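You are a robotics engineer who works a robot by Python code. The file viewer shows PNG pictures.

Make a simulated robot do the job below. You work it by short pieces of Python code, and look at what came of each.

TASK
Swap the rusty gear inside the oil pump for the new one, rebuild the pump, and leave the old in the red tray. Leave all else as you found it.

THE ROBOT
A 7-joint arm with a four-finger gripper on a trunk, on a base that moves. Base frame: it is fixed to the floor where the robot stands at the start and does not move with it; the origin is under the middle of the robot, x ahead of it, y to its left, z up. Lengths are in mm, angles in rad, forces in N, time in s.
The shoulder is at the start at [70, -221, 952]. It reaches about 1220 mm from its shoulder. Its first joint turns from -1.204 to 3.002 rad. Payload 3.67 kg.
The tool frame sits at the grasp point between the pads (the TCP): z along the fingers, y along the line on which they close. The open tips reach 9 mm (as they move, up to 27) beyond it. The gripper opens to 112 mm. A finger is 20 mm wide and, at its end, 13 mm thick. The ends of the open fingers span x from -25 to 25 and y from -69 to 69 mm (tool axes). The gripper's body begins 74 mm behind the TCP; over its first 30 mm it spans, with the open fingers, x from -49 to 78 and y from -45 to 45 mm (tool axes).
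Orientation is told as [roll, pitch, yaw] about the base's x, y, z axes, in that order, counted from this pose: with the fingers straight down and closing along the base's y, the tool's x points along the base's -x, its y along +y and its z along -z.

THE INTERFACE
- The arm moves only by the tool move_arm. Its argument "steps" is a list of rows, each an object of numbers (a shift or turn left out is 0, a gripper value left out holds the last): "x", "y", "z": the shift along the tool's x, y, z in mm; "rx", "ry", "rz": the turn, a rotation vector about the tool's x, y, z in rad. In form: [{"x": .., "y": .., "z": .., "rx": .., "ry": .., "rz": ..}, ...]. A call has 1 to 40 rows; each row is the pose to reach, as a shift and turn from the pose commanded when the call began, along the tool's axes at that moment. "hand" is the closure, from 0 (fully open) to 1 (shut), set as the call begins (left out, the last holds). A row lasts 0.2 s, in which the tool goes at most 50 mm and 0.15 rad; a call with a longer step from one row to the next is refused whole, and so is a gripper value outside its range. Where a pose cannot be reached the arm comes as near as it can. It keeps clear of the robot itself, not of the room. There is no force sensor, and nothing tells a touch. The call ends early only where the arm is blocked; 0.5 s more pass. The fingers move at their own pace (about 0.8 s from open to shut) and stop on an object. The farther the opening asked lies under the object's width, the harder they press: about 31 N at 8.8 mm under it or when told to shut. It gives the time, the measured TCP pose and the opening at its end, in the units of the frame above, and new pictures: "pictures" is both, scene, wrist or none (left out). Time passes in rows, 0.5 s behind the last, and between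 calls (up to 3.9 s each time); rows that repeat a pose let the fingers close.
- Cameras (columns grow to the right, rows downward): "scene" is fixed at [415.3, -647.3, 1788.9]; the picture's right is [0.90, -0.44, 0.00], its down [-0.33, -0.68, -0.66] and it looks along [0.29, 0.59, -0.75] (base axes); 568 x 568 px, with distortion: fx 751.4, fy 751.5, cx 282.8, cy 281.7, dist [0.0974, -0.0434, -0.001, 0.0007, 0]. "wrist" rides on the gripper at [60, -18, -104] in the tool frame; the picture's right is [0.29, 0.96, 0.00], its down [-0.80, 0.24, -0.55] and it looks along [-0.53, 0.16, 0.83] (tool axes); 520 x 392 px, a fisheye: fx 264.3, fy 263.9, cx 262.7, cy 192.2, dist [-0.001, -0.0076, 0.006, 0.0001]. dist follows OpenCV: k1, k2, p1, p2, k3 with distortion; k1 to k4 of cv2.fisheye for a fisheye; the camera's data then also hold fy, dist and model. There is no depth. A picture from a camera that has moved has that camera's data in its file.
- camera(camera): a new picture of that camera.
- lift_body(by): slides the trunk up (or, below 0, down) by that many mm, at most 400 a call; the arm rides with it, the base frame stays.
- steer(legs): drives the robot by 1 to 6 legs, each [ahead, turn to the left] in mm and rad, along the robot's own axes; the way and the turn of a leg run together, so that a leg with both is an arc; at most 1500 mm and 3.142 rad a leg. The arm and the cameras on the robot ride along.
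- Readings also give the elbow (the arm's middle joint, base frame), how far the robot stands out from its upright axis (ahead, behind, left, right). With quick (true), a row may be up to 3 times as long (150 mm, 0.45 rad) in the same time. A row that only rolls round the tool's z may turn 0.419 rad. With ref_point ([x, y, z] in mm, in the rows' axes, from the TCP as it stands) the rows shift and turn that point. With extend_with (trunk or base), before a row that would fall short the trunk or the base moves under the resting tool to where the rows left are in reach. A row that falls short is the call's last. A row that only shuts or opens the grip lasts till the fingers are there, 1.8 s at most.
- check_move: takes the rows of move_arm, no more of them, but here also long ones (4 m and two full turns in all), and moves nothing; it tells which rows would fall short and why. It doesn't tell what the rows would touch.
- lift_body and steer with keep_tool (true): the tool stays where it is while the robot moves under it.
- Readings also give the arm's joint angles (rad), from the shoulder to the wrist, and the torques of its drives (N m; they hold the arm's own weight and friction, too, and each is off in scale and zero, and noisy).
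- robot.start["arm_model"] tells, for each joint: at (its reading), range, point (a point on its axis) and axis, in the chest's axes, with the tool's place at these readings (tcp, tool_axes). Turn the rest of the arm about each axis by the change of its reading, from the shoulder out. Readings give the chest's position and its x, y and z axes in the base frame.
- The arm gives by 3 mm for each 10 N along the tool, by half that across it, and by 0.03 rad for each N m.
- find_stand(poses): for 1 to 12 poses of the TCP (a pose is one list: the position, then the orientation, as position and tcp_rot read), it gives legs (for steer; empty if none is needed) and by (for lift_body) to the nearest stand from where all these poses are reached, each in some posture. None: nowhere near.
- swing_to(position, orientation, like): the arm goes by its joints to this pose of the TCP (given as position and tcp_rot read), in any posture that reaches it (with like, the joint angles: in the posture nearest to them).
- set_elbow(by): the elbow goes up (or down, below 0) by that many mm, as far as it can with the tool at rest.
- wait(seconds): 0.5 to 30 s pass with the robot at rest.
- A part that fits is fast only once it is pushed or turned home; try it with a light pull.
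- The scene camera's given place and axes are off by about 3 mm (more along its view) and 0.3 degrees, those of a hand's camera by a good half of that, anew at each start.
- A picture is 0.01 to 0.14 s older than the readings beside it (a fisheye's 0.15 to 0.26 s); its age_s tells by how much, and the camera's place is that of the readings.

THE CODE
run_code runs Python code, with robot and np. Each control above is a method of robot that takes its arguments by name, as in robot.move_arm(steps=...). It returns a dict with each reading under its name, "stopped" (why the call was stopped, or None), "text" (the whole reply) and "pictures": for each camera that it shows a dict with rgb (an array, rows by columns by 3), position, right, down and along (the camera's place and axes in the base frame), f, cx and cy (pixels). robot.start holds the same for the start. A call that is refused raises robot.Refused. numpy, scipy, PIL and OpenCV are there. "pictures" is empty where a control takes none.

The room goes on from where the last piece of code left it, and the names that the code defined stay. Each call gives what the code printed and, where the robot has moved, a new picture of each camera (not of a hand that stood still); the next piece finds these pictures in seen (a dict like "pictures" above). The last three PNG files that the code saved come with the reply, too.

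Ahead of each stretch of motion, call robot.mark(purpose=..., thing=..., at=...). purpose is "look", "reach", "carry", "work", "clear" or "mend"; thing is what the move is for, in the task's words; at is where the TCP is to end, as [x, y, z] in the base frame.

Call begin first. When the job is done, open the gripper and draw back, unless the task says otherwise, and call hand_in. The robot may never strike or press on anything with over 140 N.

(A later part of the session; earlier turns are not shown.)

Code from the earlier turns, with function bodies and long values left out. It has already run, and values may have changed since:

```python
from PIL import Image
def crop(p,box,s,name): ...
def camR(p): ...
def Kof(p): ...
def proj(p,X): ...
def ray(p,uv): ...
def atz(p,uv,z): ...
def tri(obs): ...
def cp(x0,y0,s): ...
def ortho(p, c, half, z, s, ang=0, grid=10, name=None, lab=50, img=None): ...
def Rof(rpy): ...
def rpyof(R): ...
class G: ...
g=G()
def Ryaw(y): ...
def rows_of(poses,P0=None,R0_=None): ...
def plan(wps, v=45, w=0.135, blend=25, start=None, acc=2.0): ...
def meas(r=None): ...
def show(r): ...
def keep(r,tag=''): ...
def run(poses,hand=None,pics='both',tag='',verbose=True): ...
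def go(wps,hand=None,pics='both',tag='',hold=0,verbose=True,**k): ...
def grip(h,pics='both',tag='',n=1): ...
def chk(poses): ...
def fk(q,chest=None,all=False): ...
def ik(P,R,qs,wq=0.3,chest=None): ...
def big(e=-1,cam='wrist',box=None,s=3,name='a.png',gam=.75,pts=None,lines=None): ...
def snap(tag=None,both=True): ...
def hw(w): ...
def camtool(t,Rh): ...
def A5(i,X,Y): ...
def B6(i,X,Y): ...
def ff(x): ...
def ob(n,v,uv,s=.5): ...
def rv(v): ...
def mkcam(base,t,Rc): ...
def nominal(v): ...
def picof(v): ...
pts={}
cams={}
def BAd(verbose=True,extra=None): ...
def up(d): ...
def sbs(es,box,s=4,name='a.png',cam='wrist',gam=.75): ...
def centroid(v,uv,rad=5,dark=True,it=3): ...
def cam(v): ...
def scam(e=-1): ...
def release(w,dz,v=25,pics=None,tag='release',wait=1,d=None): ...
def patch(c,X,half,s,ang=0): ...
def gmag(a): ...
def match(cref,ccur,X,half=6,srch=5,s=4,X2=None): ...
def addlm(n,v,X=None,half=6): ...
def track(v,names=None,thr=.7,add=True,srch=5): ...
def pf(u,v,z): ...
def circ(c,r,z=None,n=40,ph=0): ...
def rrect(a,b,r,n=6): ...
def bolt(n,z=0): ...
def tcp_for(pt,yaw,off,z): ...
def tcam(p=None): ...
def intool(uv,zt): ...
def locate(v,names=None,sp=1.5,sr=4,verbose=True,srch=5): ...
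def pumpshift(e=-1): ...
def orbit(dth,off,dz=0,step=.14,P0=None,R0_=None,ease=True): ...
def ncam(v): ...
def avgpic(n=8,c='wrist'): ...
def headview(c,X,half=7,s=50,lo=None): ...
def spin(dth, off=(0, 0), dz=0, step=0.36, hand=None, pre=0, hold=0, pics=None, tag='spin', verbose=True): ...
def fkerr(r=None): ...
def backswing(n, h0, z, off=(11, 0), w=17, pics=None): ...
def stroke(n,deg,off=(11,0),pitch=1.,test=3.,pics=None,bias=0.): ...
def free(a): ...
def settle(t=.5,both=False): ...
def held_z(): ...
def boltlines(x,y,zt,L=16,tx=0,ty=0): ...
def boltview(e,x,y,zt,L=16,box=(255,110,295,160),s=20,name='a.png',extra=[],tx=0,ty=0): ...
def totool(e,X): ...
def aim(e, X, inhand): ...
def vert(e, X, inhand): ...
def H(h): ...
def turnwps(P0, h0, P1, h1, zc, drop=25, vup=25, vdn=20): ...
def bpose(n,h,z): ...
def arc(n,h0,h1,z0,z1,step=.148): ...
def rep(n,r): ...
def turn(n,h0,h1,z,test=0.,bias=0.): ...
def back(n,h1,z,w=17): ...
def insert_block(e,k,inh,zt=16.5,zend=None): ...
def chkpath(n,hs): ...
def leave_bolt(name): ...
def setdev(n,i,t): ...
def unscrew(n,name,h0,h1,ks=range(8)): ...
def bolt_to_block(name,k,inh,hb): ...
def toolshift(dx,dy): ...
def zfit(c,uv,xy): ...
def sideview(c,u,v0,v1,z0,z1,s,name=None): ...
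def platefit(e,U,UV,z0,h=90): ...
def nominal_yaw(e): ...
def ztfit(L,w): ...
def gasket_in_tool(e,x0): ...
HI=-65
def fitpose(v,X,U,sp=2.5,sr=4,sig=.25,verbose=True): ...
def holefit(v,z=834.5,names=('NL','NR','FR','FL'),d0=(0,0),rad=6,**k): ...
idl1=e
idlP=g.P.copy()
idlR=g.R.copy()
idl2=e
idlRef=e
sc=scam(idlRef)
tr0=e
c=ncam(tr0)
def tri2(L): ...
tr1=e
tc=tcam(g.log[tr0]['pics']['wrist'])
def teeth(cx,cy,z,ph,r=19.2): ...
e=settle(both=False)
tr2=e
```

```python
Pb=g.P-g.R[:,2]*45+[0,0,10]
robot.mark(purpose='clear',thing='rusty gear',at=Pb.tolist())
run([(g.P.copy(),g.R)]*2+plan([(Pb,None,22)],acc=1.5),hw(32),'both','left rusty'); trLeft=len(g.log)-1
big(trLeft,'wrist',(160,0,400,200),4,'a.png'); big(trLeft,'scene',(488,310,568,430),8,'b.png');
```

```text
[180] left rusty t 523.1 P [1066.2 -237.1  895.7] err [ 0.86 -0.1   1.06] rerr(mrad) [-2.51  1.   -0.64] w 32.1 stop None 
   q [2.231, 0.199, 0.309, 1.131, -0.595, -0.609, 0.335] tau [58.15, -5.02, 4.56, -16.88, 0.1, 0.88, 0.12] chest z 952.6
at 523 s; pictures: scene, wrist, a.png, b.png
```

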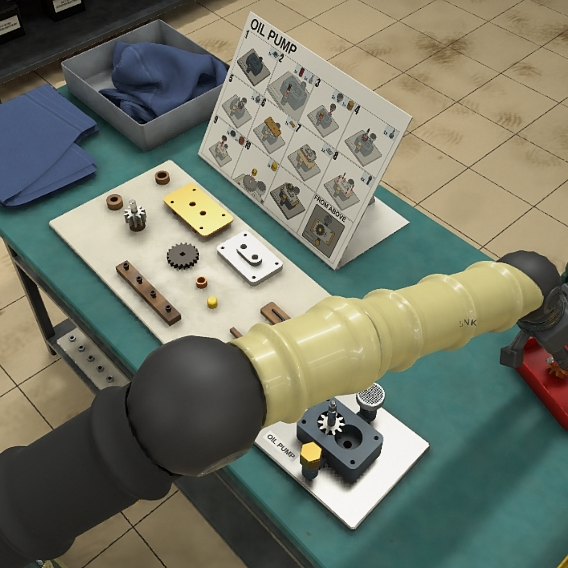

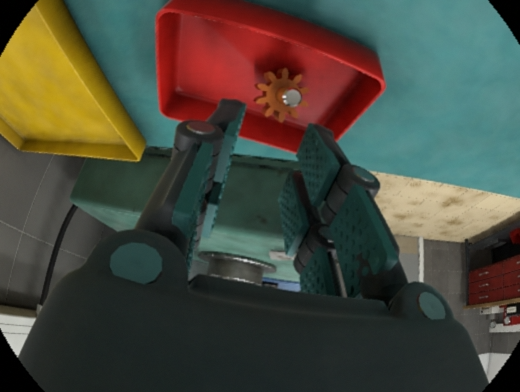

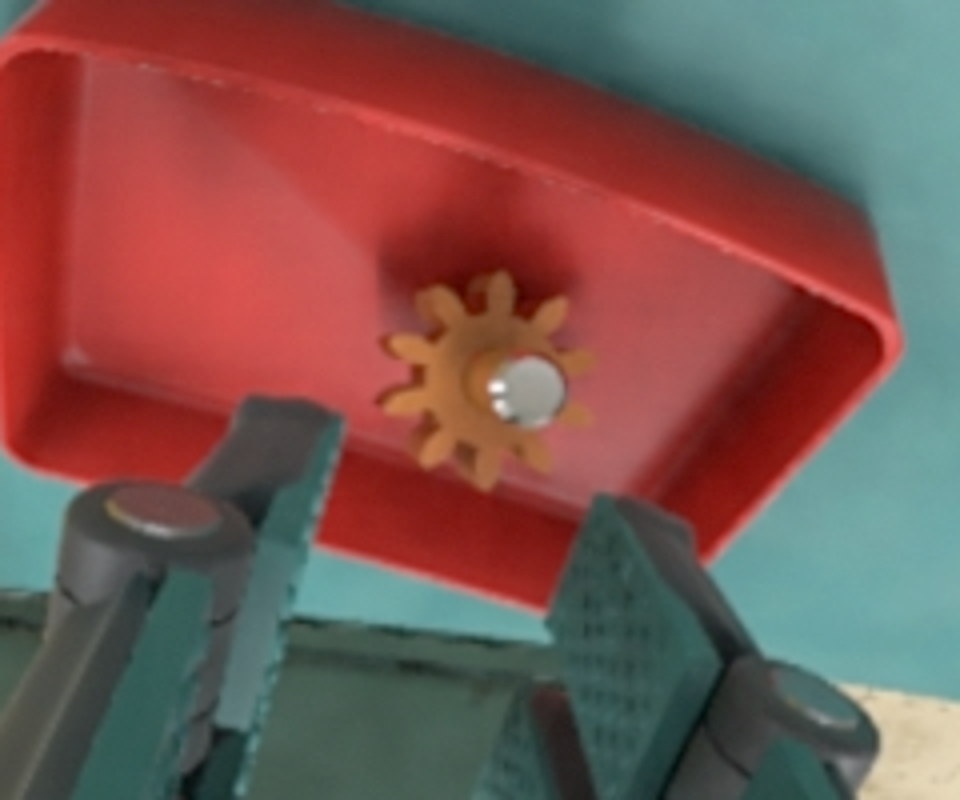

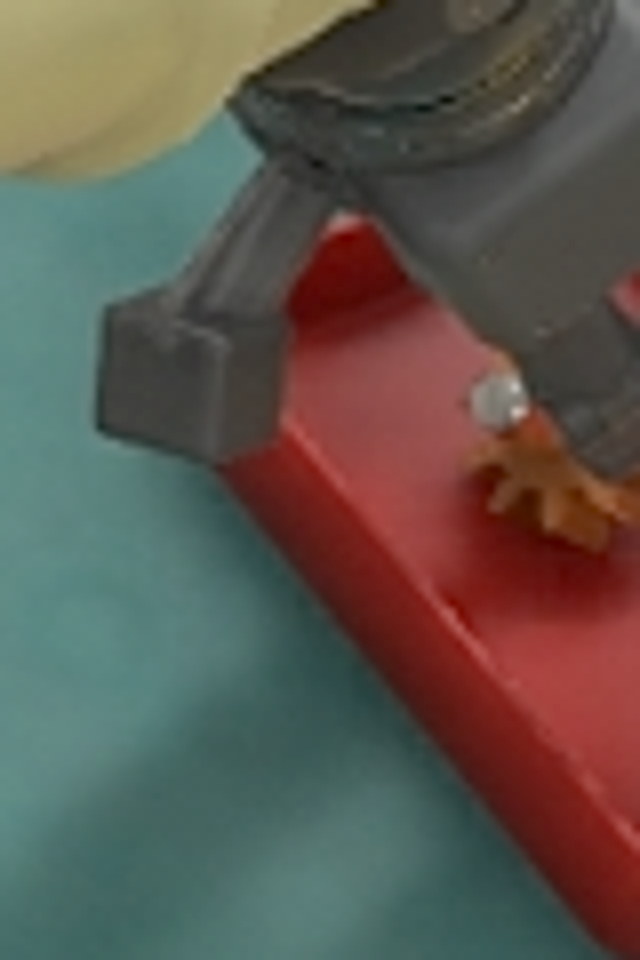

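```python
G=pts['gtop']; L=[]
for i,e in enumerate(g.log):
    if 'wrist' in e['pics']:
        c=ncam(i); d=np.r_[G[:2],824]-c['position']
        if d@c['along']>0:
            uv=proj(c,np.r_[G[:2],824])
            if 20<uv[0]<500 and 10<uv[1]<280 and np.linalg.norm(d)<330: L.append((i,e['tag'],uv.round().tolist(),round(np.linalg.norm(d)),round(np.degrees(np.arccos(-d[2]/np.linalg.norm(d)))),i in cams))
for l in L: print(l)
```

```text
(8, 'cap left', [500.0, 238.0], 306, 65, True)
(13, 'sprocket down', [460.0, 238.0], 185, 59, True)
(14, 'sprocket left', [434.0, 204.0], 206, 50, True)
(19, 'spacer down', [487.0, 267.0], 253, 67, True)
(20, 'spacer left', [468.0, 239.0], 268, 60, False)
(107, 'settle', [396.0, 271.0], 242, 57, True)
(111, 'left', [393.0, 267.0], 245, 56, False)
(163, 'settle', [416.0, 232.0], 173, 53, False)
(164, 'gasket off', [382.0, 180.0], 217, 39, False)
at 523 s; pictures: none, as the robot has not moved
```

```python
ims=[ortho(cam(i),G,32,824,8,ang=0,grid=10,lab=10) for i in (14,107,163,164)]
Image.fromarray(np.vstack([np.hstack(ims[:2]),np.hstack(ims[2:])])).save('a.png')
ortho(scam(idlRef),G,32,824,10,grid=10,lab=10,name='b.png');
```

```text
at 523 s; pictures: a.png, b.png
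```

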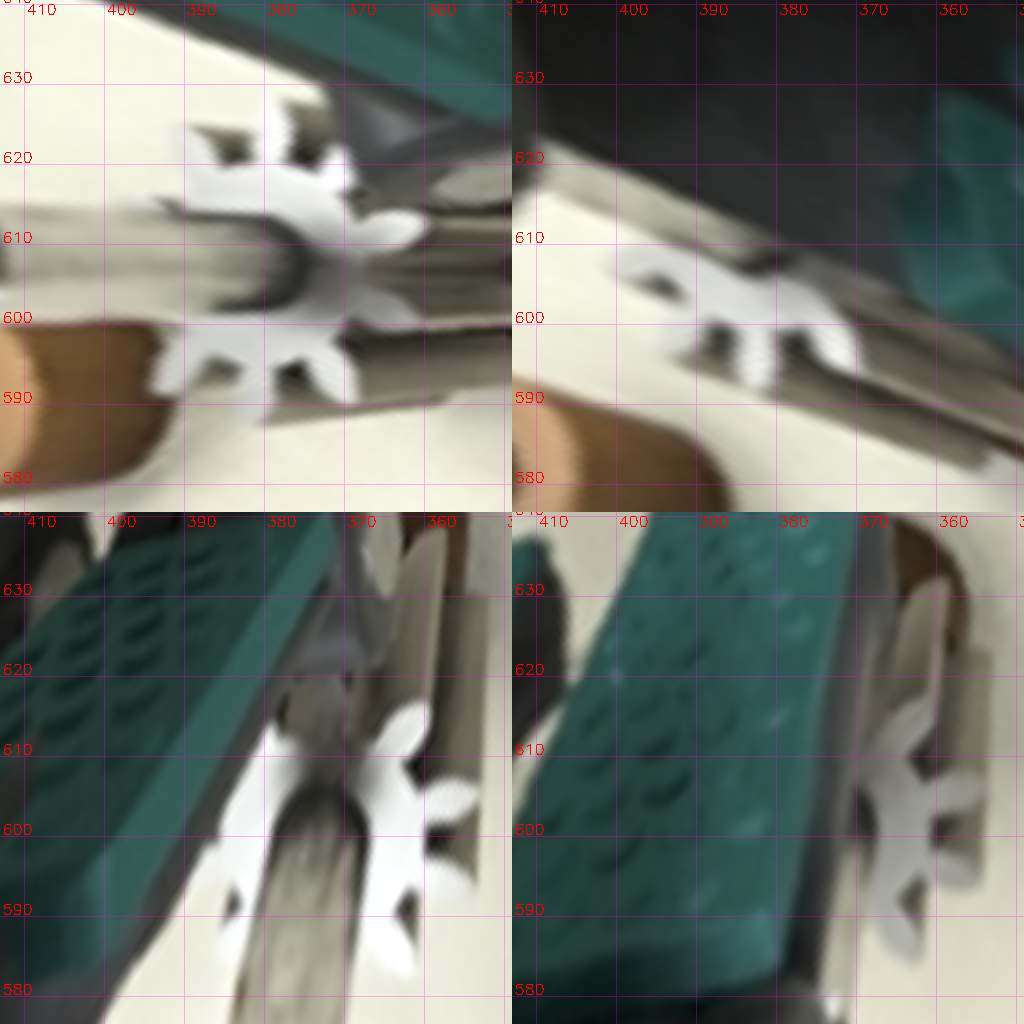

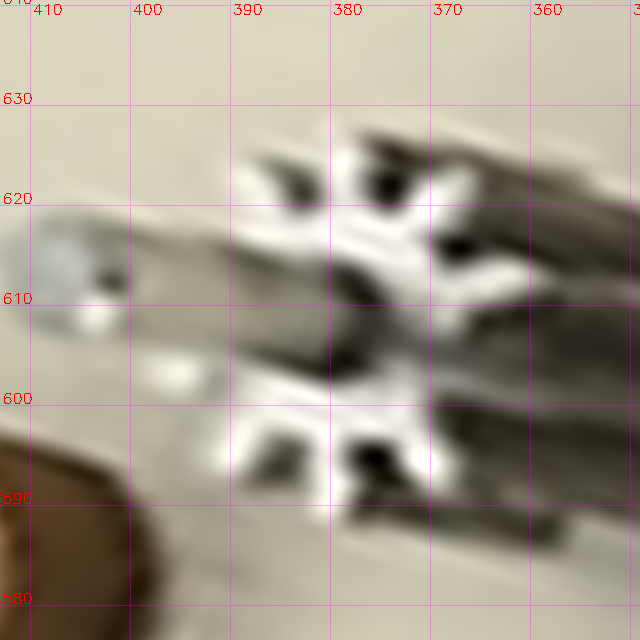

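```python
print(atz(sc,(337,267),786), atz(sc,(200,160),786))
G=np.array([608.,373.,856.5]); HP=-17.3
Pg,Rg=tcp_for(G,H(HP),(11.8,0),905)
wp=[(np.array([900.,-190,945]),Rof([0,-.1,0])),(np.array([745.,-40,945]),Rg),(Pg+[0,0,22],Rg),(Pg,Rg,22)]
p=plan(wp,blend=90); print(len(p)); chk(p)
robot.mark(purpose='reach',thing='new gear',at=[float(Pg[0]),float(Pg[1]),859.])
run(p,hw(26),None,'over new gear'); g.head=HP; e=settle(both=True); ng0=e
big(ncam(e),None,None,2,'a.png',lines=[circ(G,6),circ(G,19.2,830)]);
```

```text
[896.16 121.45 786.  ] [786.   504.87 786.  ]
22
every row is in reach
[181] over new gear t 528.1 P [621.1 374.2 905.6] err [1.32 0.57 0.6 ] rerr(mrad) [ 2.15 -2.89 -3.23] w 25.9 stop None 
   q [2.351, -0.295, 1.012, 1.34, -0.565, -1.176, 1.136] tau [42.11, 20.74, 7.9, -14.36, 0.09, 0.1, 0.22] chest z 952.6
at 529 s; pictures: scene, wrist, a.png
```

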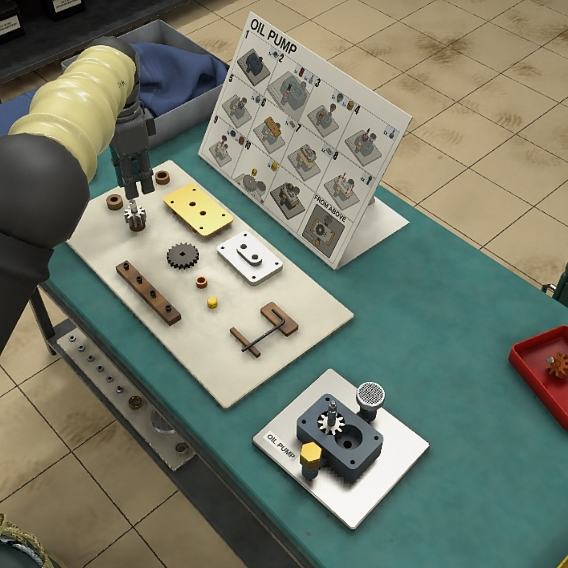

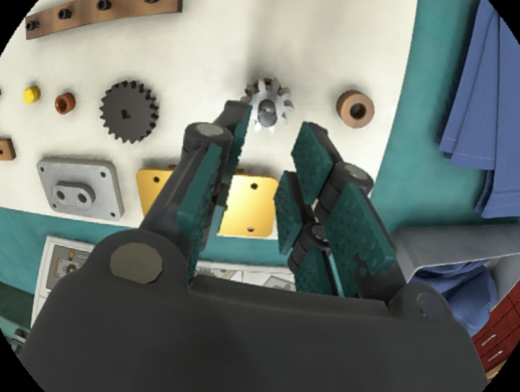

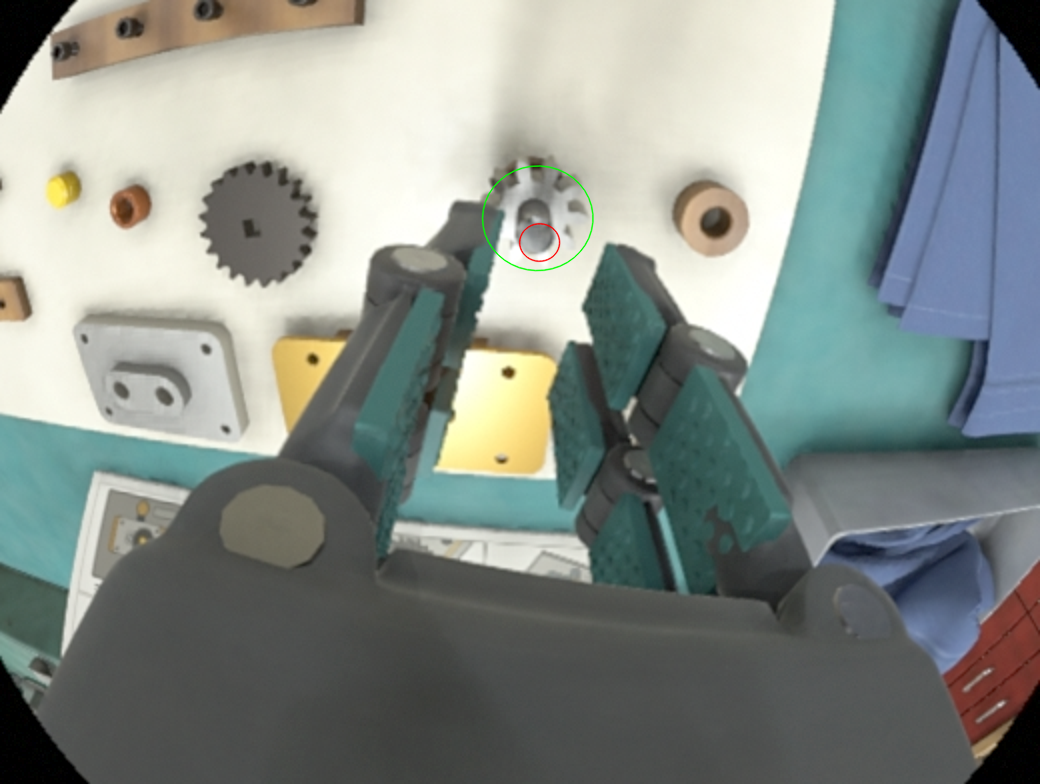

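```python
pa=avgpic(6); g.log[ng0]['pics']['wrist']=pa
c=ncam(ng0)
ortho(c,G,28,830,16,grid=0,name=None)
im=ortho(c,G,28,830,16,grid=10,lab=10); im=(255*(im/255.)**1.8).astype(np.uint8); Image.fromarray(im).save('a.png')
big(ng0,'wrist',(235,70,305,140),13,'b.png',gam=1.8)
big(ng0,'scene',(110,180,160,240),14,'c.png',gam=1.2);
```

```text
frame diffs [6.2, 11.9, 9.9, 12.1, 2.1, 5.9]
at 529 s; pictures: a.png, b.png, c.png
```

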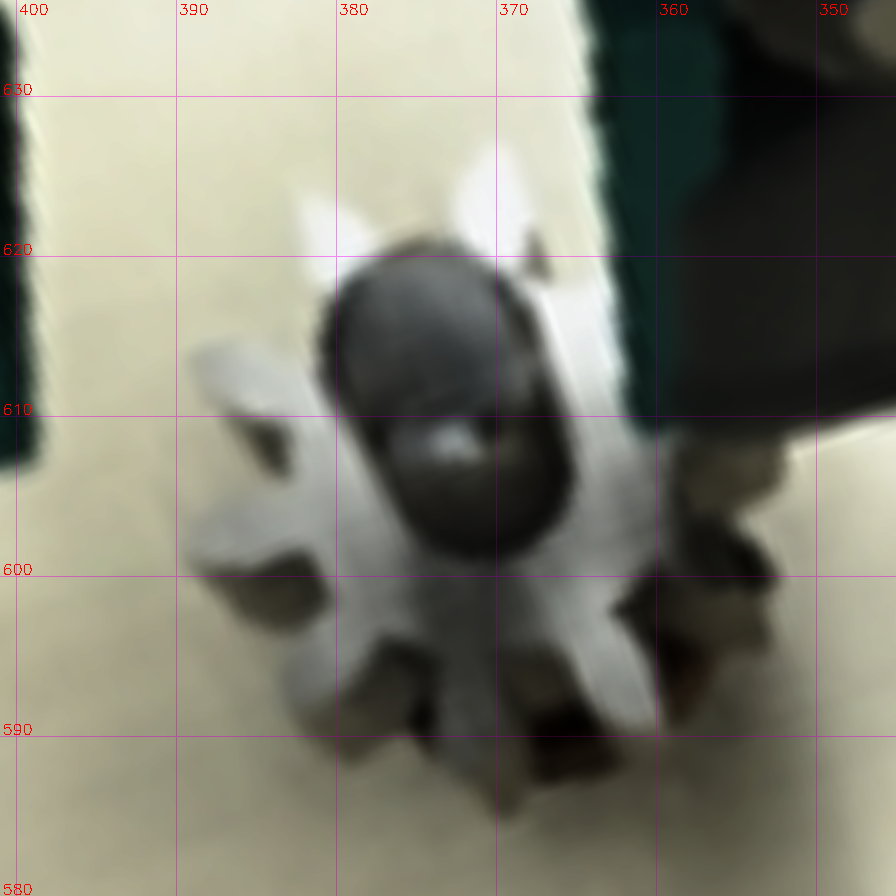

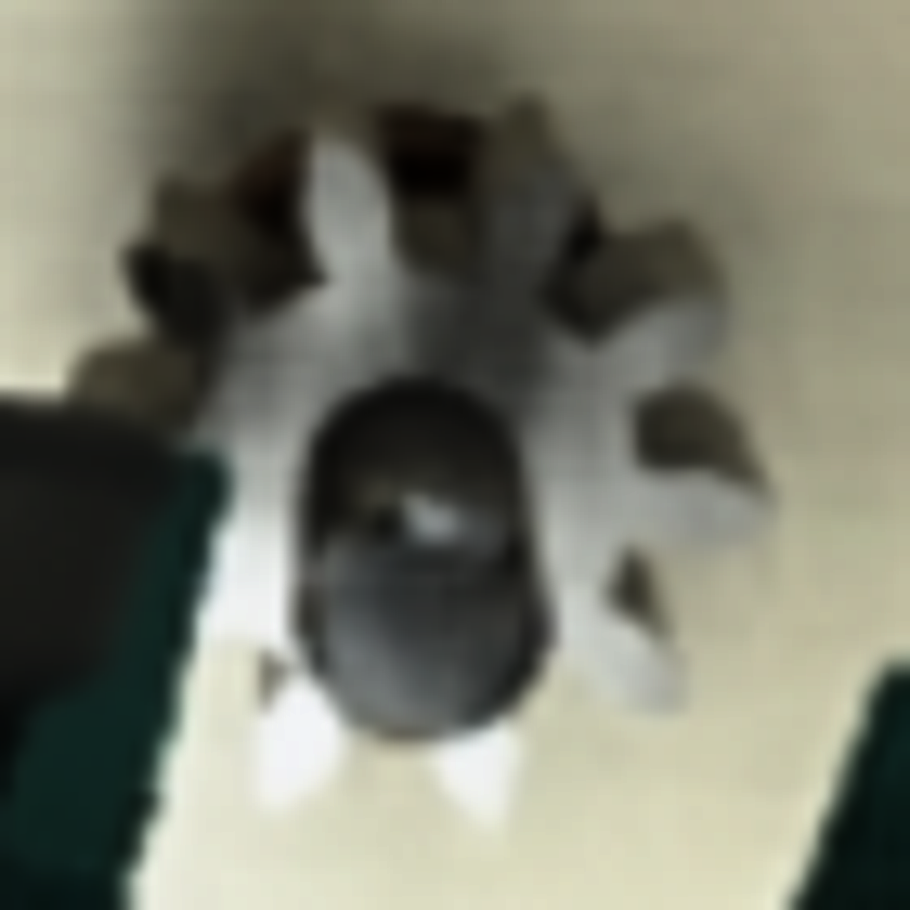

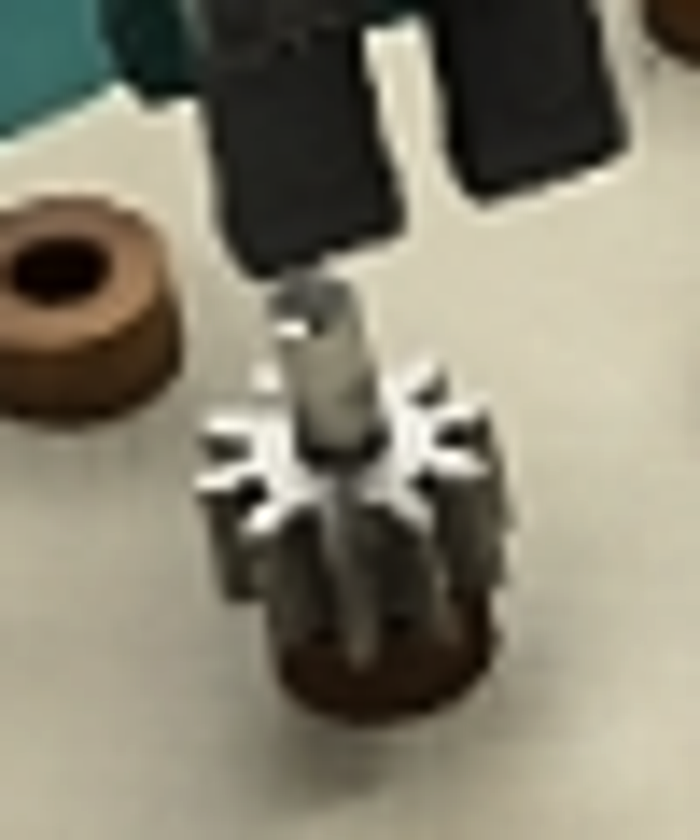

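```python
c=ncam(ng0); sc=scam(ng0)
uvc=proj(c,np.array([607.3,371.0,830])); uvt=np.array([235+425/13-.5,70+620/13-.5])
print(tri2([(c,uvc),(sc,(133.8,210.9))])); print(tri2([(c,uvt),(sc,(131.8,200.8))]))
print(atz(c,uvt,856.5), tri2([(ncam(163),proj(ncam(163),np.array([600,372.7,824.]))),(c,uvc)]))
```

```text
(array([606.43, 370.68, 832.99]), [array([ 0.1, -0.2]), array([ 0.1, -0. ])])
(array([606.32, 370.9 , 857.51]), [array([-0.1,  0.5]), array([-0.2,  0.1])])
[606.25 370.98 856.5 ] (array([607.44, 371.19, 829.52]), [array([ 0.2, -0.2]), array([0.2, 0.1])])
at 529 s; pictures: none, as the robot has not moved
```

```python
HP=-15.0; G=np.array([607.0,371.3,857.])
Pg,Rg=tcp_for(G,H(HP),(11.7,0),859.5)
go([(np.r_[Pg[:2],888],Rg,25),(Pg,None,18)],pics=None,tag='round new gear'); g.head=HP
e=settle(); ng1=e
tc=tcam(picof(e))
a=big(tcam(picof(idl1)),None,(225,80,325,180),6,None,gam=.75,lines=[circ((11.7,-.2,2.3),6)],pts=teeth(11.7,-.2,28.3,7))
b=big(tc,None,(225,80,325,180),6,None,gam=1.2,lines=[circ((11.7,-.2,2.3),6)],pts=teeth(11.7,-.2,28.3,7))
Image.fromarray(np.hstack([a,b])).save('a.png')
```

```text
[183] round new gear t 529.9 P [620.7 372.8 859.1] err [ 2.05  0.41 -0.4 ] rerr(mrad) [ 1.    0.09 -3.38] w 25.9 stop None 
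   q [2.309, -0.305, 0.99, 1.375, -0.6, -1.114, 1.119] tau [44.03, 20.24, 7.78, -14.86, 0.22, 0.05, 0.15] chest z 952.5
at 530 s; pictures: scene, wrist, a.png
```

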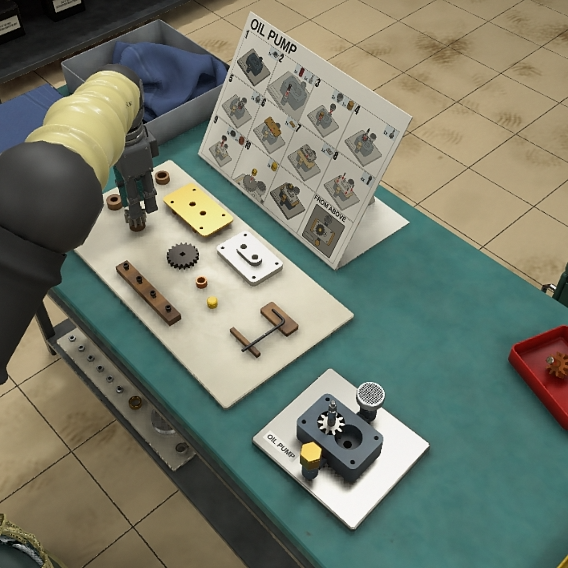

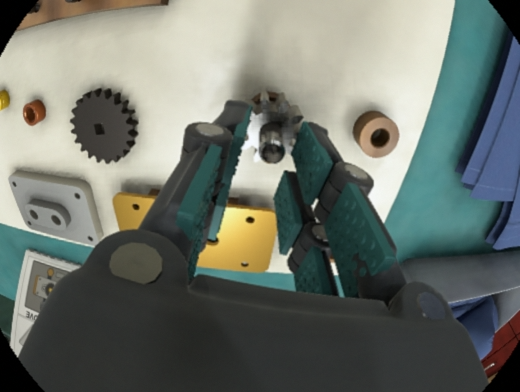

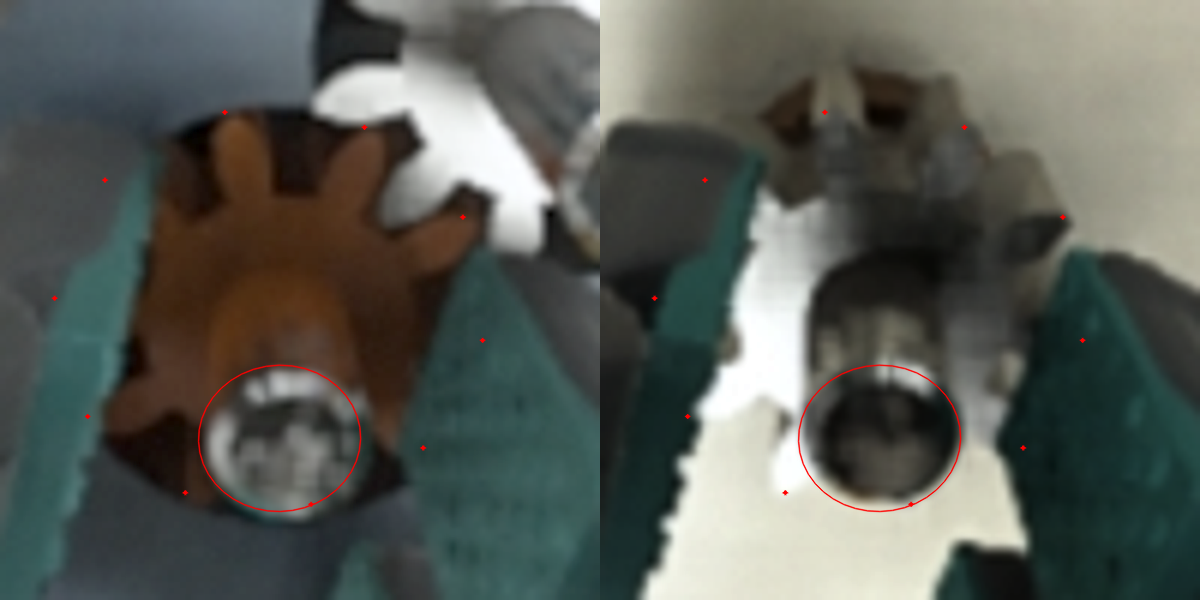

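```python
grip(1,pics=None,tag='grip new',n=2); ngP=g.P.copy()
robot.mark(purpose='carry',thing='new gear',at=idlP.tolist())
go([(g.P+[0,0,14],None,8),(g.P+[0,0,40],None,20)],pics=None,tag='new up',acc=1.5)
e=settle(both=True); ng2=e
kw=dict(lines=[circ((11.7,-.2,2.3),6)],pts=np.r_[teeth(11.7,-.2,28.3,7),teeth(11.7,-.2,51,7)])
a=big(tcam(picof(tr0)),None,(225,75,325,180),6,None,gam=.75,**kw)
b=big(tcam(picof(e)),None,(225,75,325,180),6,None,gam=.9,**kw)
Image.fromarray(np.hstack([a,b])).save('a.png'); big(e,'scene',(110,175,160,240),14,'c.png',gam=.9);
```

```text
[185] grip new t 531.4 P [620.6 373.  859.2] err [ 1.95  0.61 -0.3 ] rerr(mrad) [ 1.    0.09 -3.38] w 12.2 stop None 
   q [2.309, -0.305, 0.99, 1.375, -0.599, -1.114, 1.119] tau [43.17, 18.69, 7.9, -14.54, 0.06, 0.0, 0.13] chest z 952.5
[186] new up t 532.9 P [620.1 371.7 900.6] err [ 1.45 -0.69  1.1 ] rerr(mrad) [ 1.    0.09 -3.38] w 12.2 stop None 
   q [2.349, -0.291, 1.011, 1.353, -0.569, -1.168, 1.1] tau [43.98, 20.66, 8.77, -15.27, 0.29, 0.01, -0.01] chest z 952.5
at 533 s; pictures: scene, wrist, a.png, c.png
```

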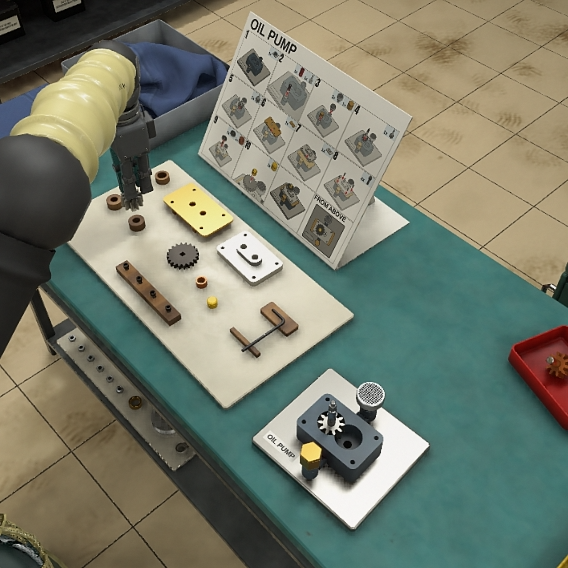

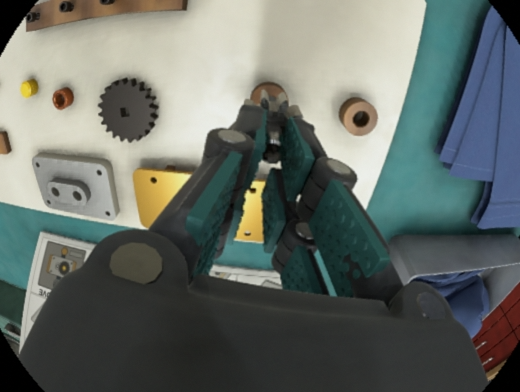

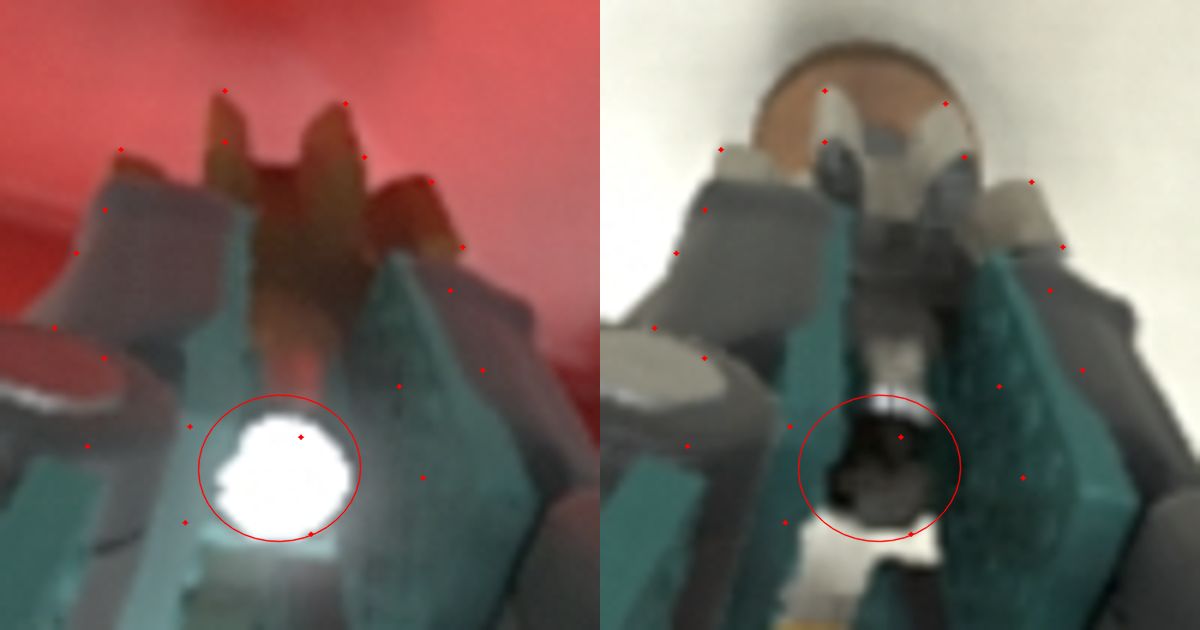

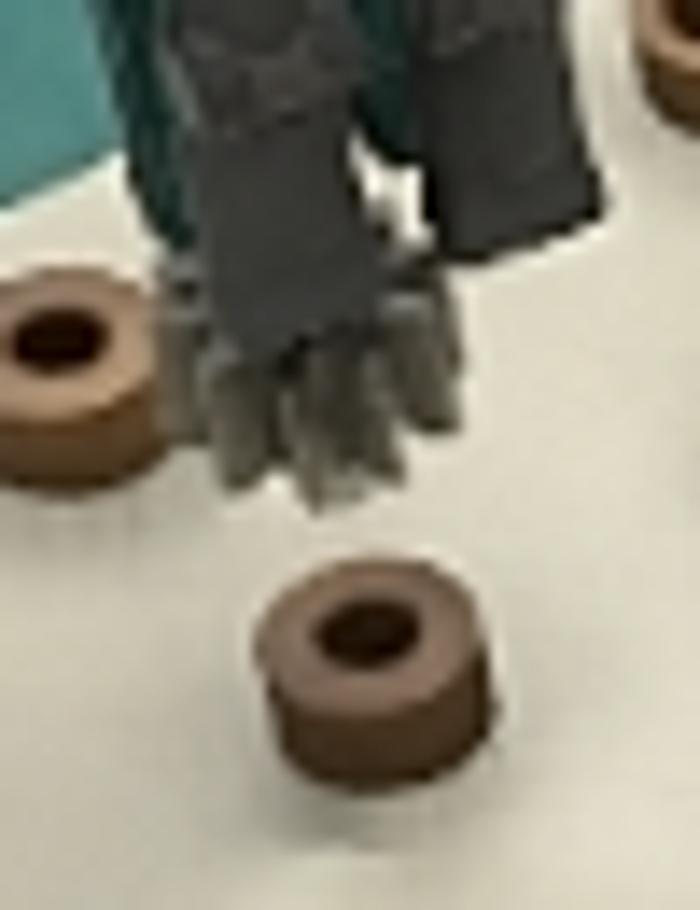

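```python
Pq=idlP+[0,0,48]
wp=[(np.array([630.,330,950]),Ryaw(H(HP-4))),(np.r_[Pq[:2],975],idlR),(Pq,idlR,20)]
p=plan(wp,blend=18); print(len(p)); print([ (P.round(0).tolist()) for P,R in p[-9:]])
run(p,None,None,'over pocket'); g.head=HI; e=settle(both=True); ng3=e
d,U=holefit(e,names=('NL','NR','FL'),d0=(-2,.5)); print(totool(e,pf(0,-16,830)),totool(idlRef,pf(0,-16,830)))
sbs([idlRef,e],(190,0,390,180),3,'a.png')
```

```text
20
[[709.0, -65.0, 968.0], [717.0, -108.0, 970.0], [726.0, -150.0, 972.0], [734.0, -192.0, 974.0], [739.0, -217.0, 967.0], [739.0, -217.0, 948.0], [739.0, -217.0, 929.0], [739.0, -217.0, 916.0], [739.0, -217.0, 911.0]]
[188] over pocket t 537.8 P [ 739.3 -219.   911.2] err [ 0.07 -1.94  0.2 ] rerr(mrad) [ 0.69  3.54 -1.71] w 12.2 stop None 
   q [2.564, 0.442, 0.452, 1.758, -0.686, -1.086, 1.337] tau [42.93, -12.29, 10.14, -14.87, 0.09, -0.13, 0.15] chest z 952.4
fit 189 d [ 0.74  2.34  0.07  0.2  -0.05  2.19] res px [-0.02 -0.12  0.09  0.06 -0.04  0.04]
[12.25 -0.44 81.06] [11.68 -0.21 80.87]
at 538 s; pictures: scene, wrist, a.png
```

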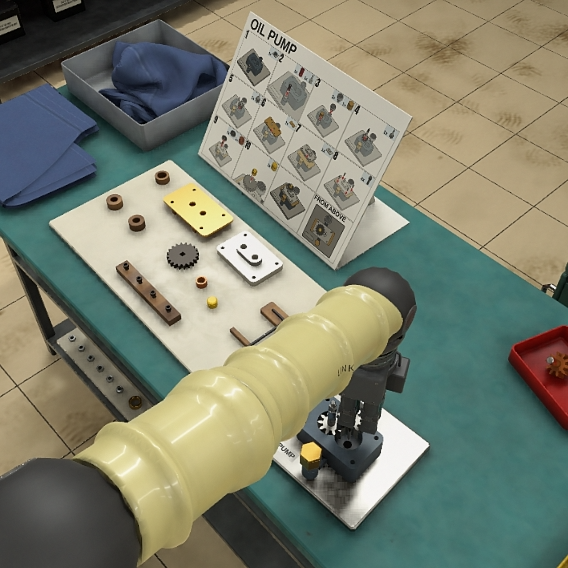

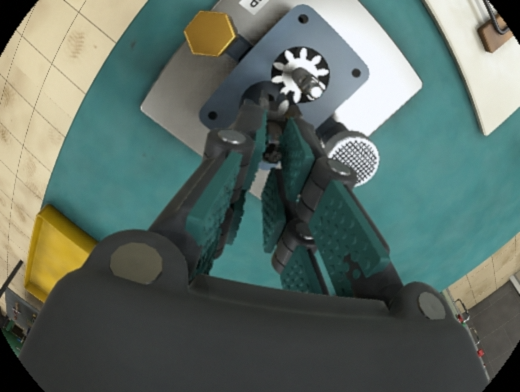

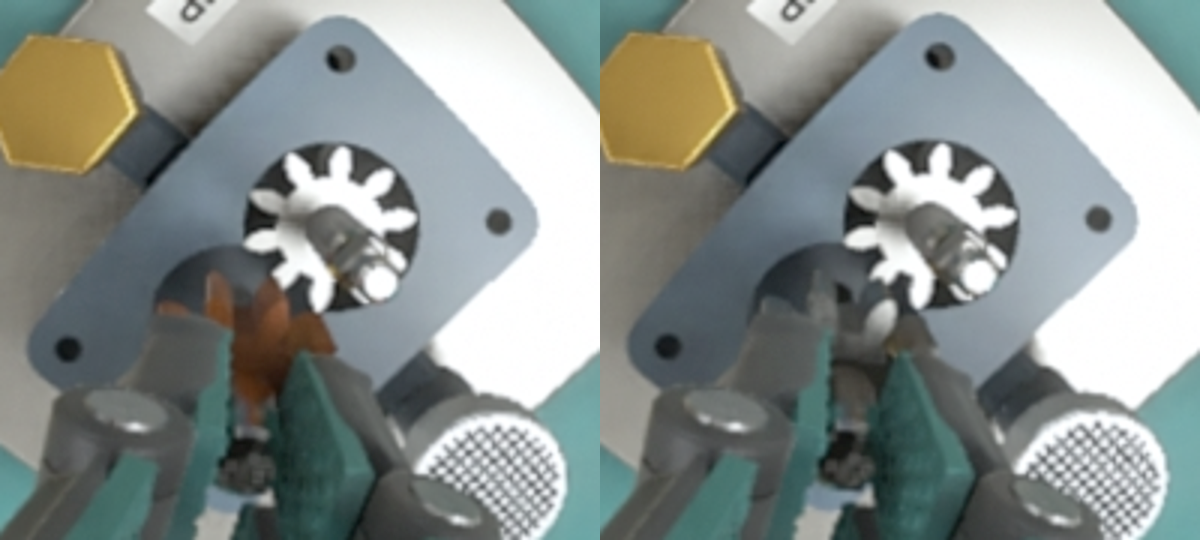

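```python
go([(np.r_[idlP[:2],889.5],None,12)],pics=None,tag='gear at mouth',acc=1.5); e=settle(); ng4=e
d,U=holefit(e,names=('NL','NR','FL'),d0=(-2,.5),rad=6.5); print(totool(e,pf(0,-16,834.5)))
big(cam(e),None,(220,50,340,170),8,'a.png',lines=[circ(pf(0,-16,834.5),20.2)]);
```

```text
[190] gear at mouth t 539.4 P [ 738.5 -219.3  889.8] err [-0.73 -2.24  0.3 ] rerr(mrad) [-0.73  3.53  0.29] w 12.2 stop None 
   q [2.546, 0.436, 0.438, 1.775, -0.695, -1.045, 1.342] tau [43.45, -11.37, 8.46, -12.71, 0.12, 0.07, 0.25] chest z 952.4
fit 191 d [-0.61  2.14  0.14 -0.14  0.35  3.53] res px [-0.01 -0.24  0.12  0.09 -0.09  0.08]
[11.39  0.6  55.13]
at 540 s; pictures: scene, wrist, a.png
```

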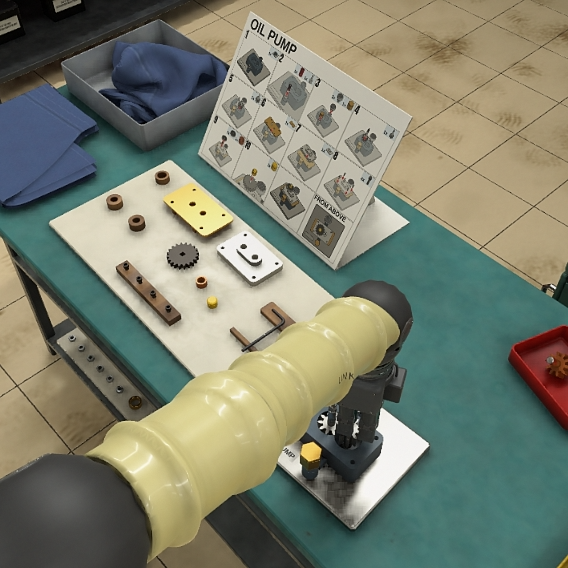

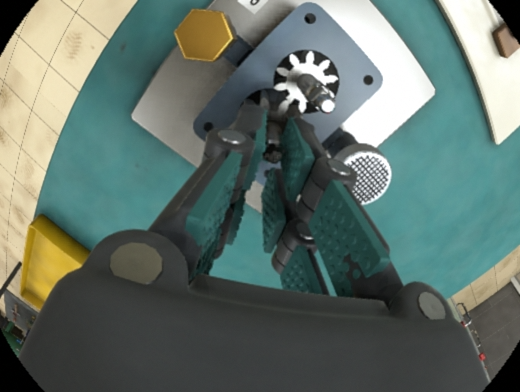

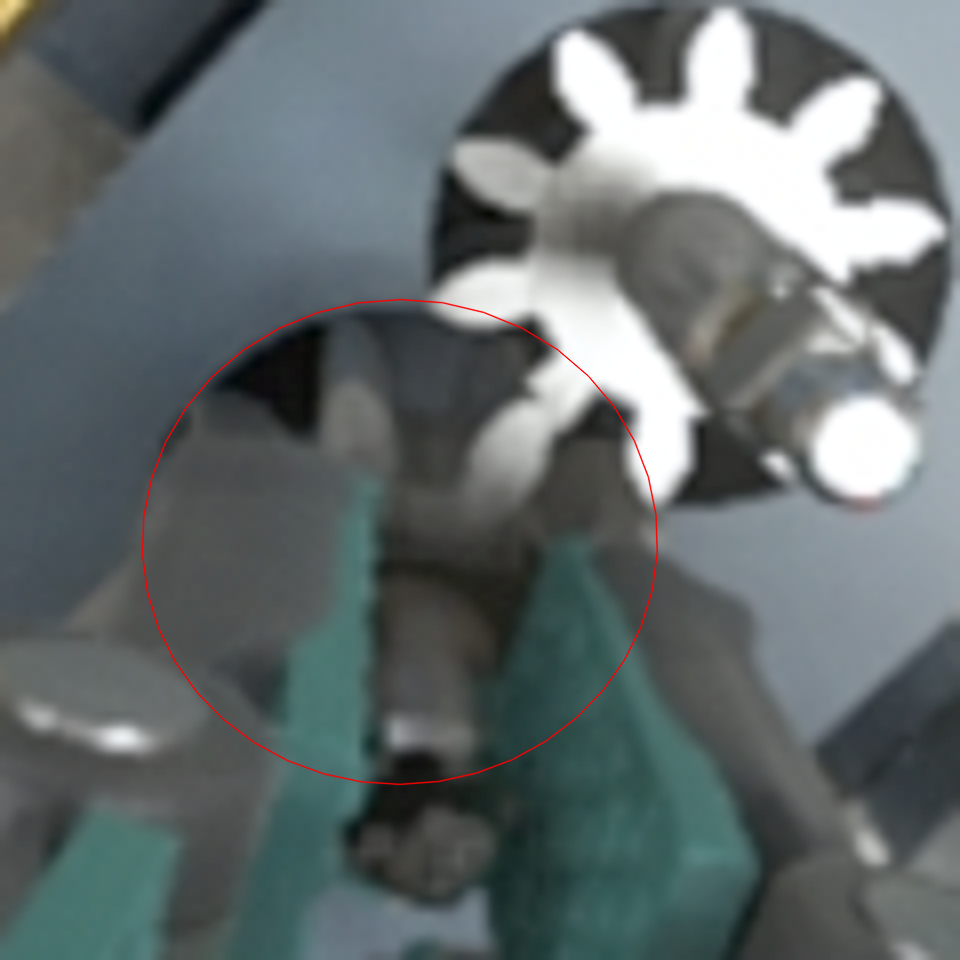

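```python
robot.mark(purpose='work',thing='new gear',at=idlP.tolist())
Pn=g.P+g.R@np.array([-.4,.5,0])
go([(Pn+[0,0,-1],None,3),(Pn+[0,0,-8],None,3)],pics=None,tag='gear entering',acc=1.); e=settle(); ng5=e
d,U=holefit(e,names=('NL','NR','FL'),d0=(-2,.5),rad=6.5); print(totool(e,pf(0,-16,834.5)))
big(cam(e),None,(220,50,340,170),8,'a.png',lines=[circ(pf(0,-16,834.5),20.2)]);
```

```text
[192] gear entering t 541.0 P [ 741.3 -218.4  882.8] err [ 1.43 -1.41  1.3 ] rerr(mrad) [-0.73  3.53  0.29] w 12.2 stop None 
   q [2.534, 0.438, 0.442, 1.775, -0.703, -1.04, 1.347] tau [44.05, -11.28, 10.66, -13.48, 0.05, 0.39, 0.17] chest z 952.5
fit 193 d [ 0.35  1.89  0.94 -0.    0.22  2.5 ] res px [-0.01 -0.17  0.09  0.07 -0.06  0.07]
[12.65 -0.43 47.93]
at 541 s; pictures: scene, wrist, a.png
```

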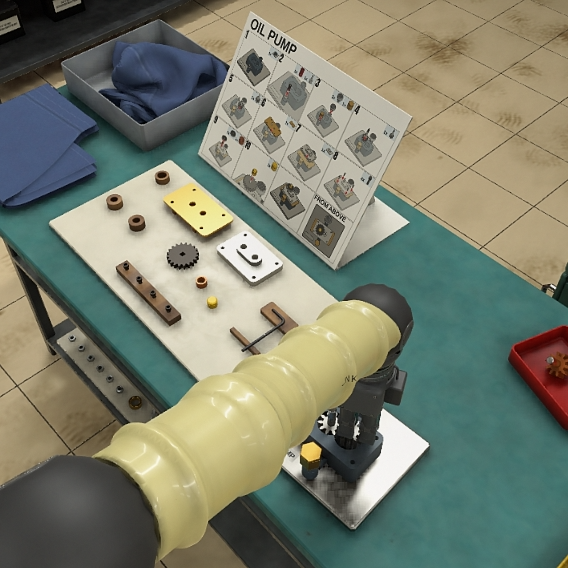

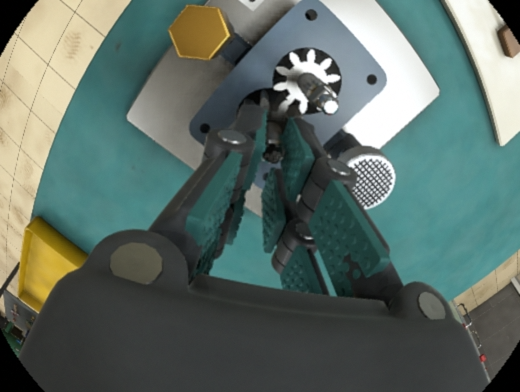

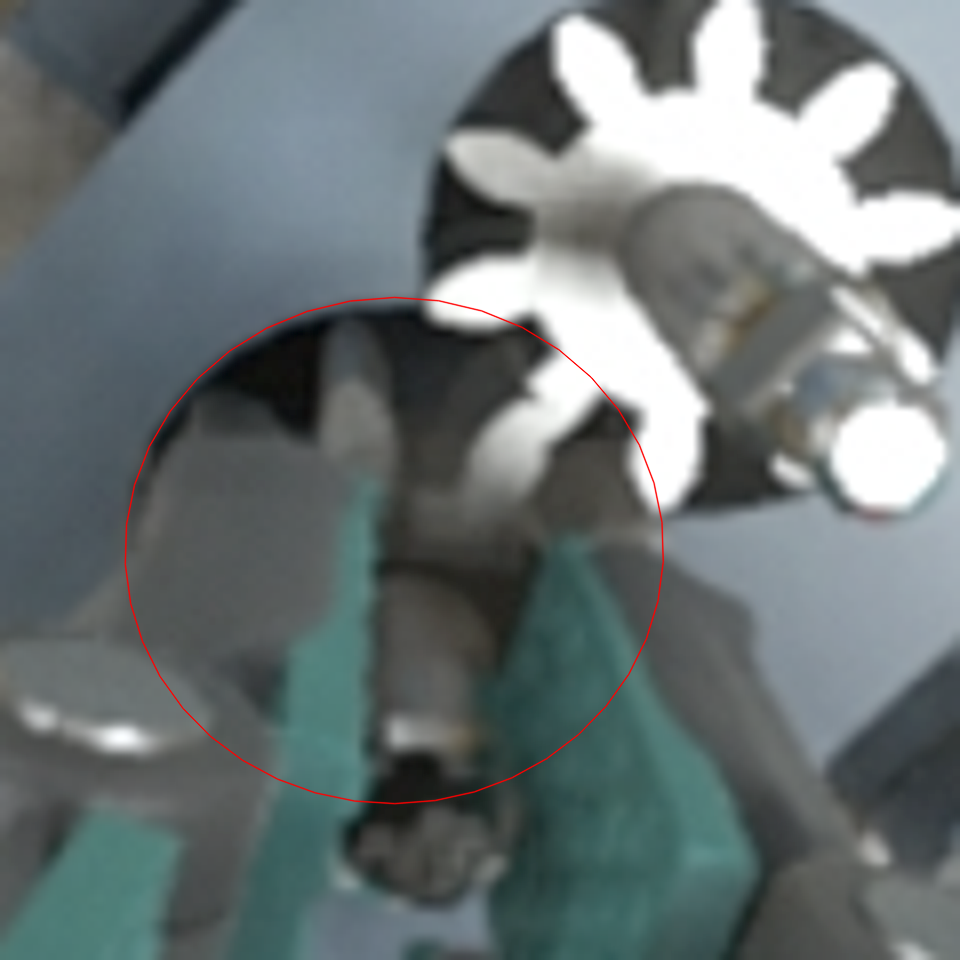

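```python
Pn=np.r_[(idlP[:2]*.65+g.P[:2]*.35),867.]
go([(np.r_[Pn[:2],876],None,4),(Pn,None,3.5)],pics=None,tag='gear going down',acc=1.); e=settle(); ng6=e
d,U=holefit(e,names=('NL','FL'),d0=(-2,.5),rad=7,sr=2.5); print(totool(e,pf(0,-16,834.5))); show(g.log[e]['r'])
big(cam(e),None,(220,50,340,170),8,'a.png',lines=[circ(pf(0,-16,834.5),20.2)]);
```

```text
[194] gear going down t 542.7 P [ 740.5 -217.3  867.9] err [ 1.04 -0.27  0.9 ] rerr(mrad) [-0.01  2.83 -2.71] w 12.2 stop None 
   q [2.522, 0.433, 0.431, 1.785, -0.71, -1.011, 1.354] tau [44.29, -11.24, 9.49, -12.93, 0.11, 0.13, 0.21] chest z 952.5
fit 195 d [-0.15  2.24  1.27  0.16 -0.03  0.2 ] res px [-0.02  0.01  0.03 -0.01]
[11.77 -0.09 33.76]
t 543.2 P [ 740.8 -217.1  867.6] err [ 1.34 -0.07  0.6 ] rerr(mrad) [-0.03  5.66 -2.7 ] w 12.2 stop None 
   q [2.522, 0.431, 0.431, 1.784, -0.71, -1.012, 1.353] tau [43.97, -11.15, 10.96, -12.82, 0.57, 0.43, 0.23] chest z 952.5
at 543 s; pictures: scene, wrist, a.png
```

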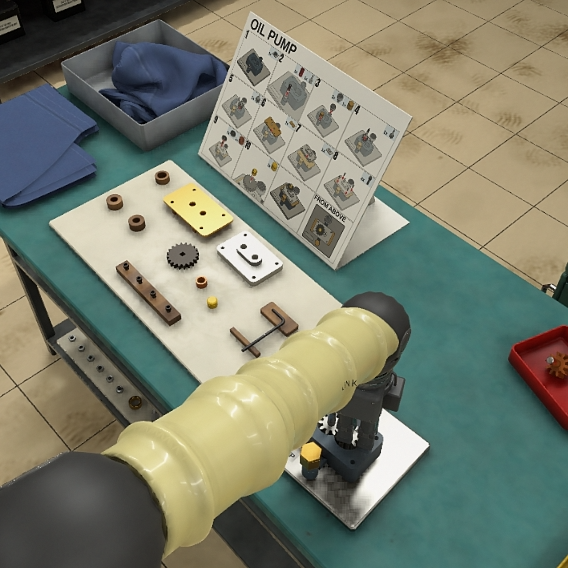

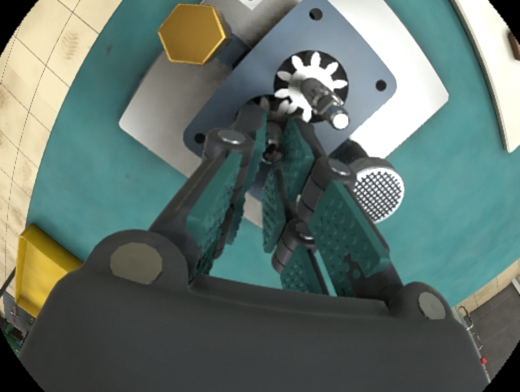

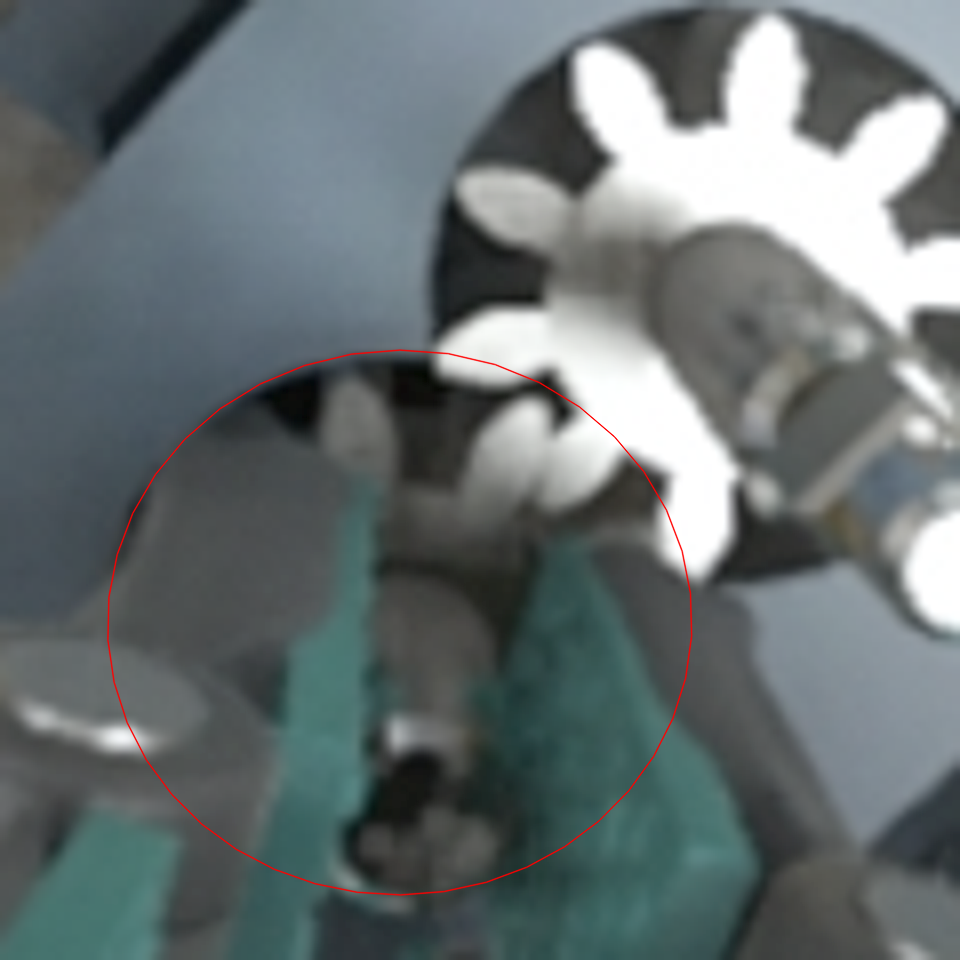

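```python
go([(np.r_[g.P[:2],860.3],None,3)],pics=None,tag='gear home',acc=1.); e=settle(); ng7=e
d,U=holefit(e,names=('NL','FL'),d0=(-2,.5),rad=7,sr=2.5); print(totool(e,pf(0,-16,834.5))); show(g.log[e]['r'])
sbs([idl2,e],(220,50,340,180),5,'a.png')
```

```text
[196] gear home t 544.3 P [ 739.7 -217.5  863. ] err [ 0.24 -0.47  2.7 ] rerr(mrad) [ 2.1   3.55 -2.71] w 12.2 stop None 
   q [2.519, 0.433, 0.428, 1.789, -0.71, -1.0, 1.353] tau [39.41, -10.27, 7.84, -11.16, 0.1, 0.33, 0.13] chest z 952.6
fit 197 d [-0.28  2.09  3.68  0.27 -0.15  0.88] res px [-0.07  0.05  0.11 -0.04]
[11.77  0.1  29.46]
t 544.8 P [ 739.7 -217.5  863. ] err [ 0.24 -0.47  2.7 ] rerr(mrad) [ 2.1   3.55 -2.71] w 12.2 stop None 
   q [2.519, 0.433, 0.428, 1.789, -0.71, -1.002, 1.353] tau [39.11, -11.52, 7.93, -12.03, -0.06, 0.2, 0.1] chest z 952.6
at 545 s; pictures: scene, wrist, a.png
```

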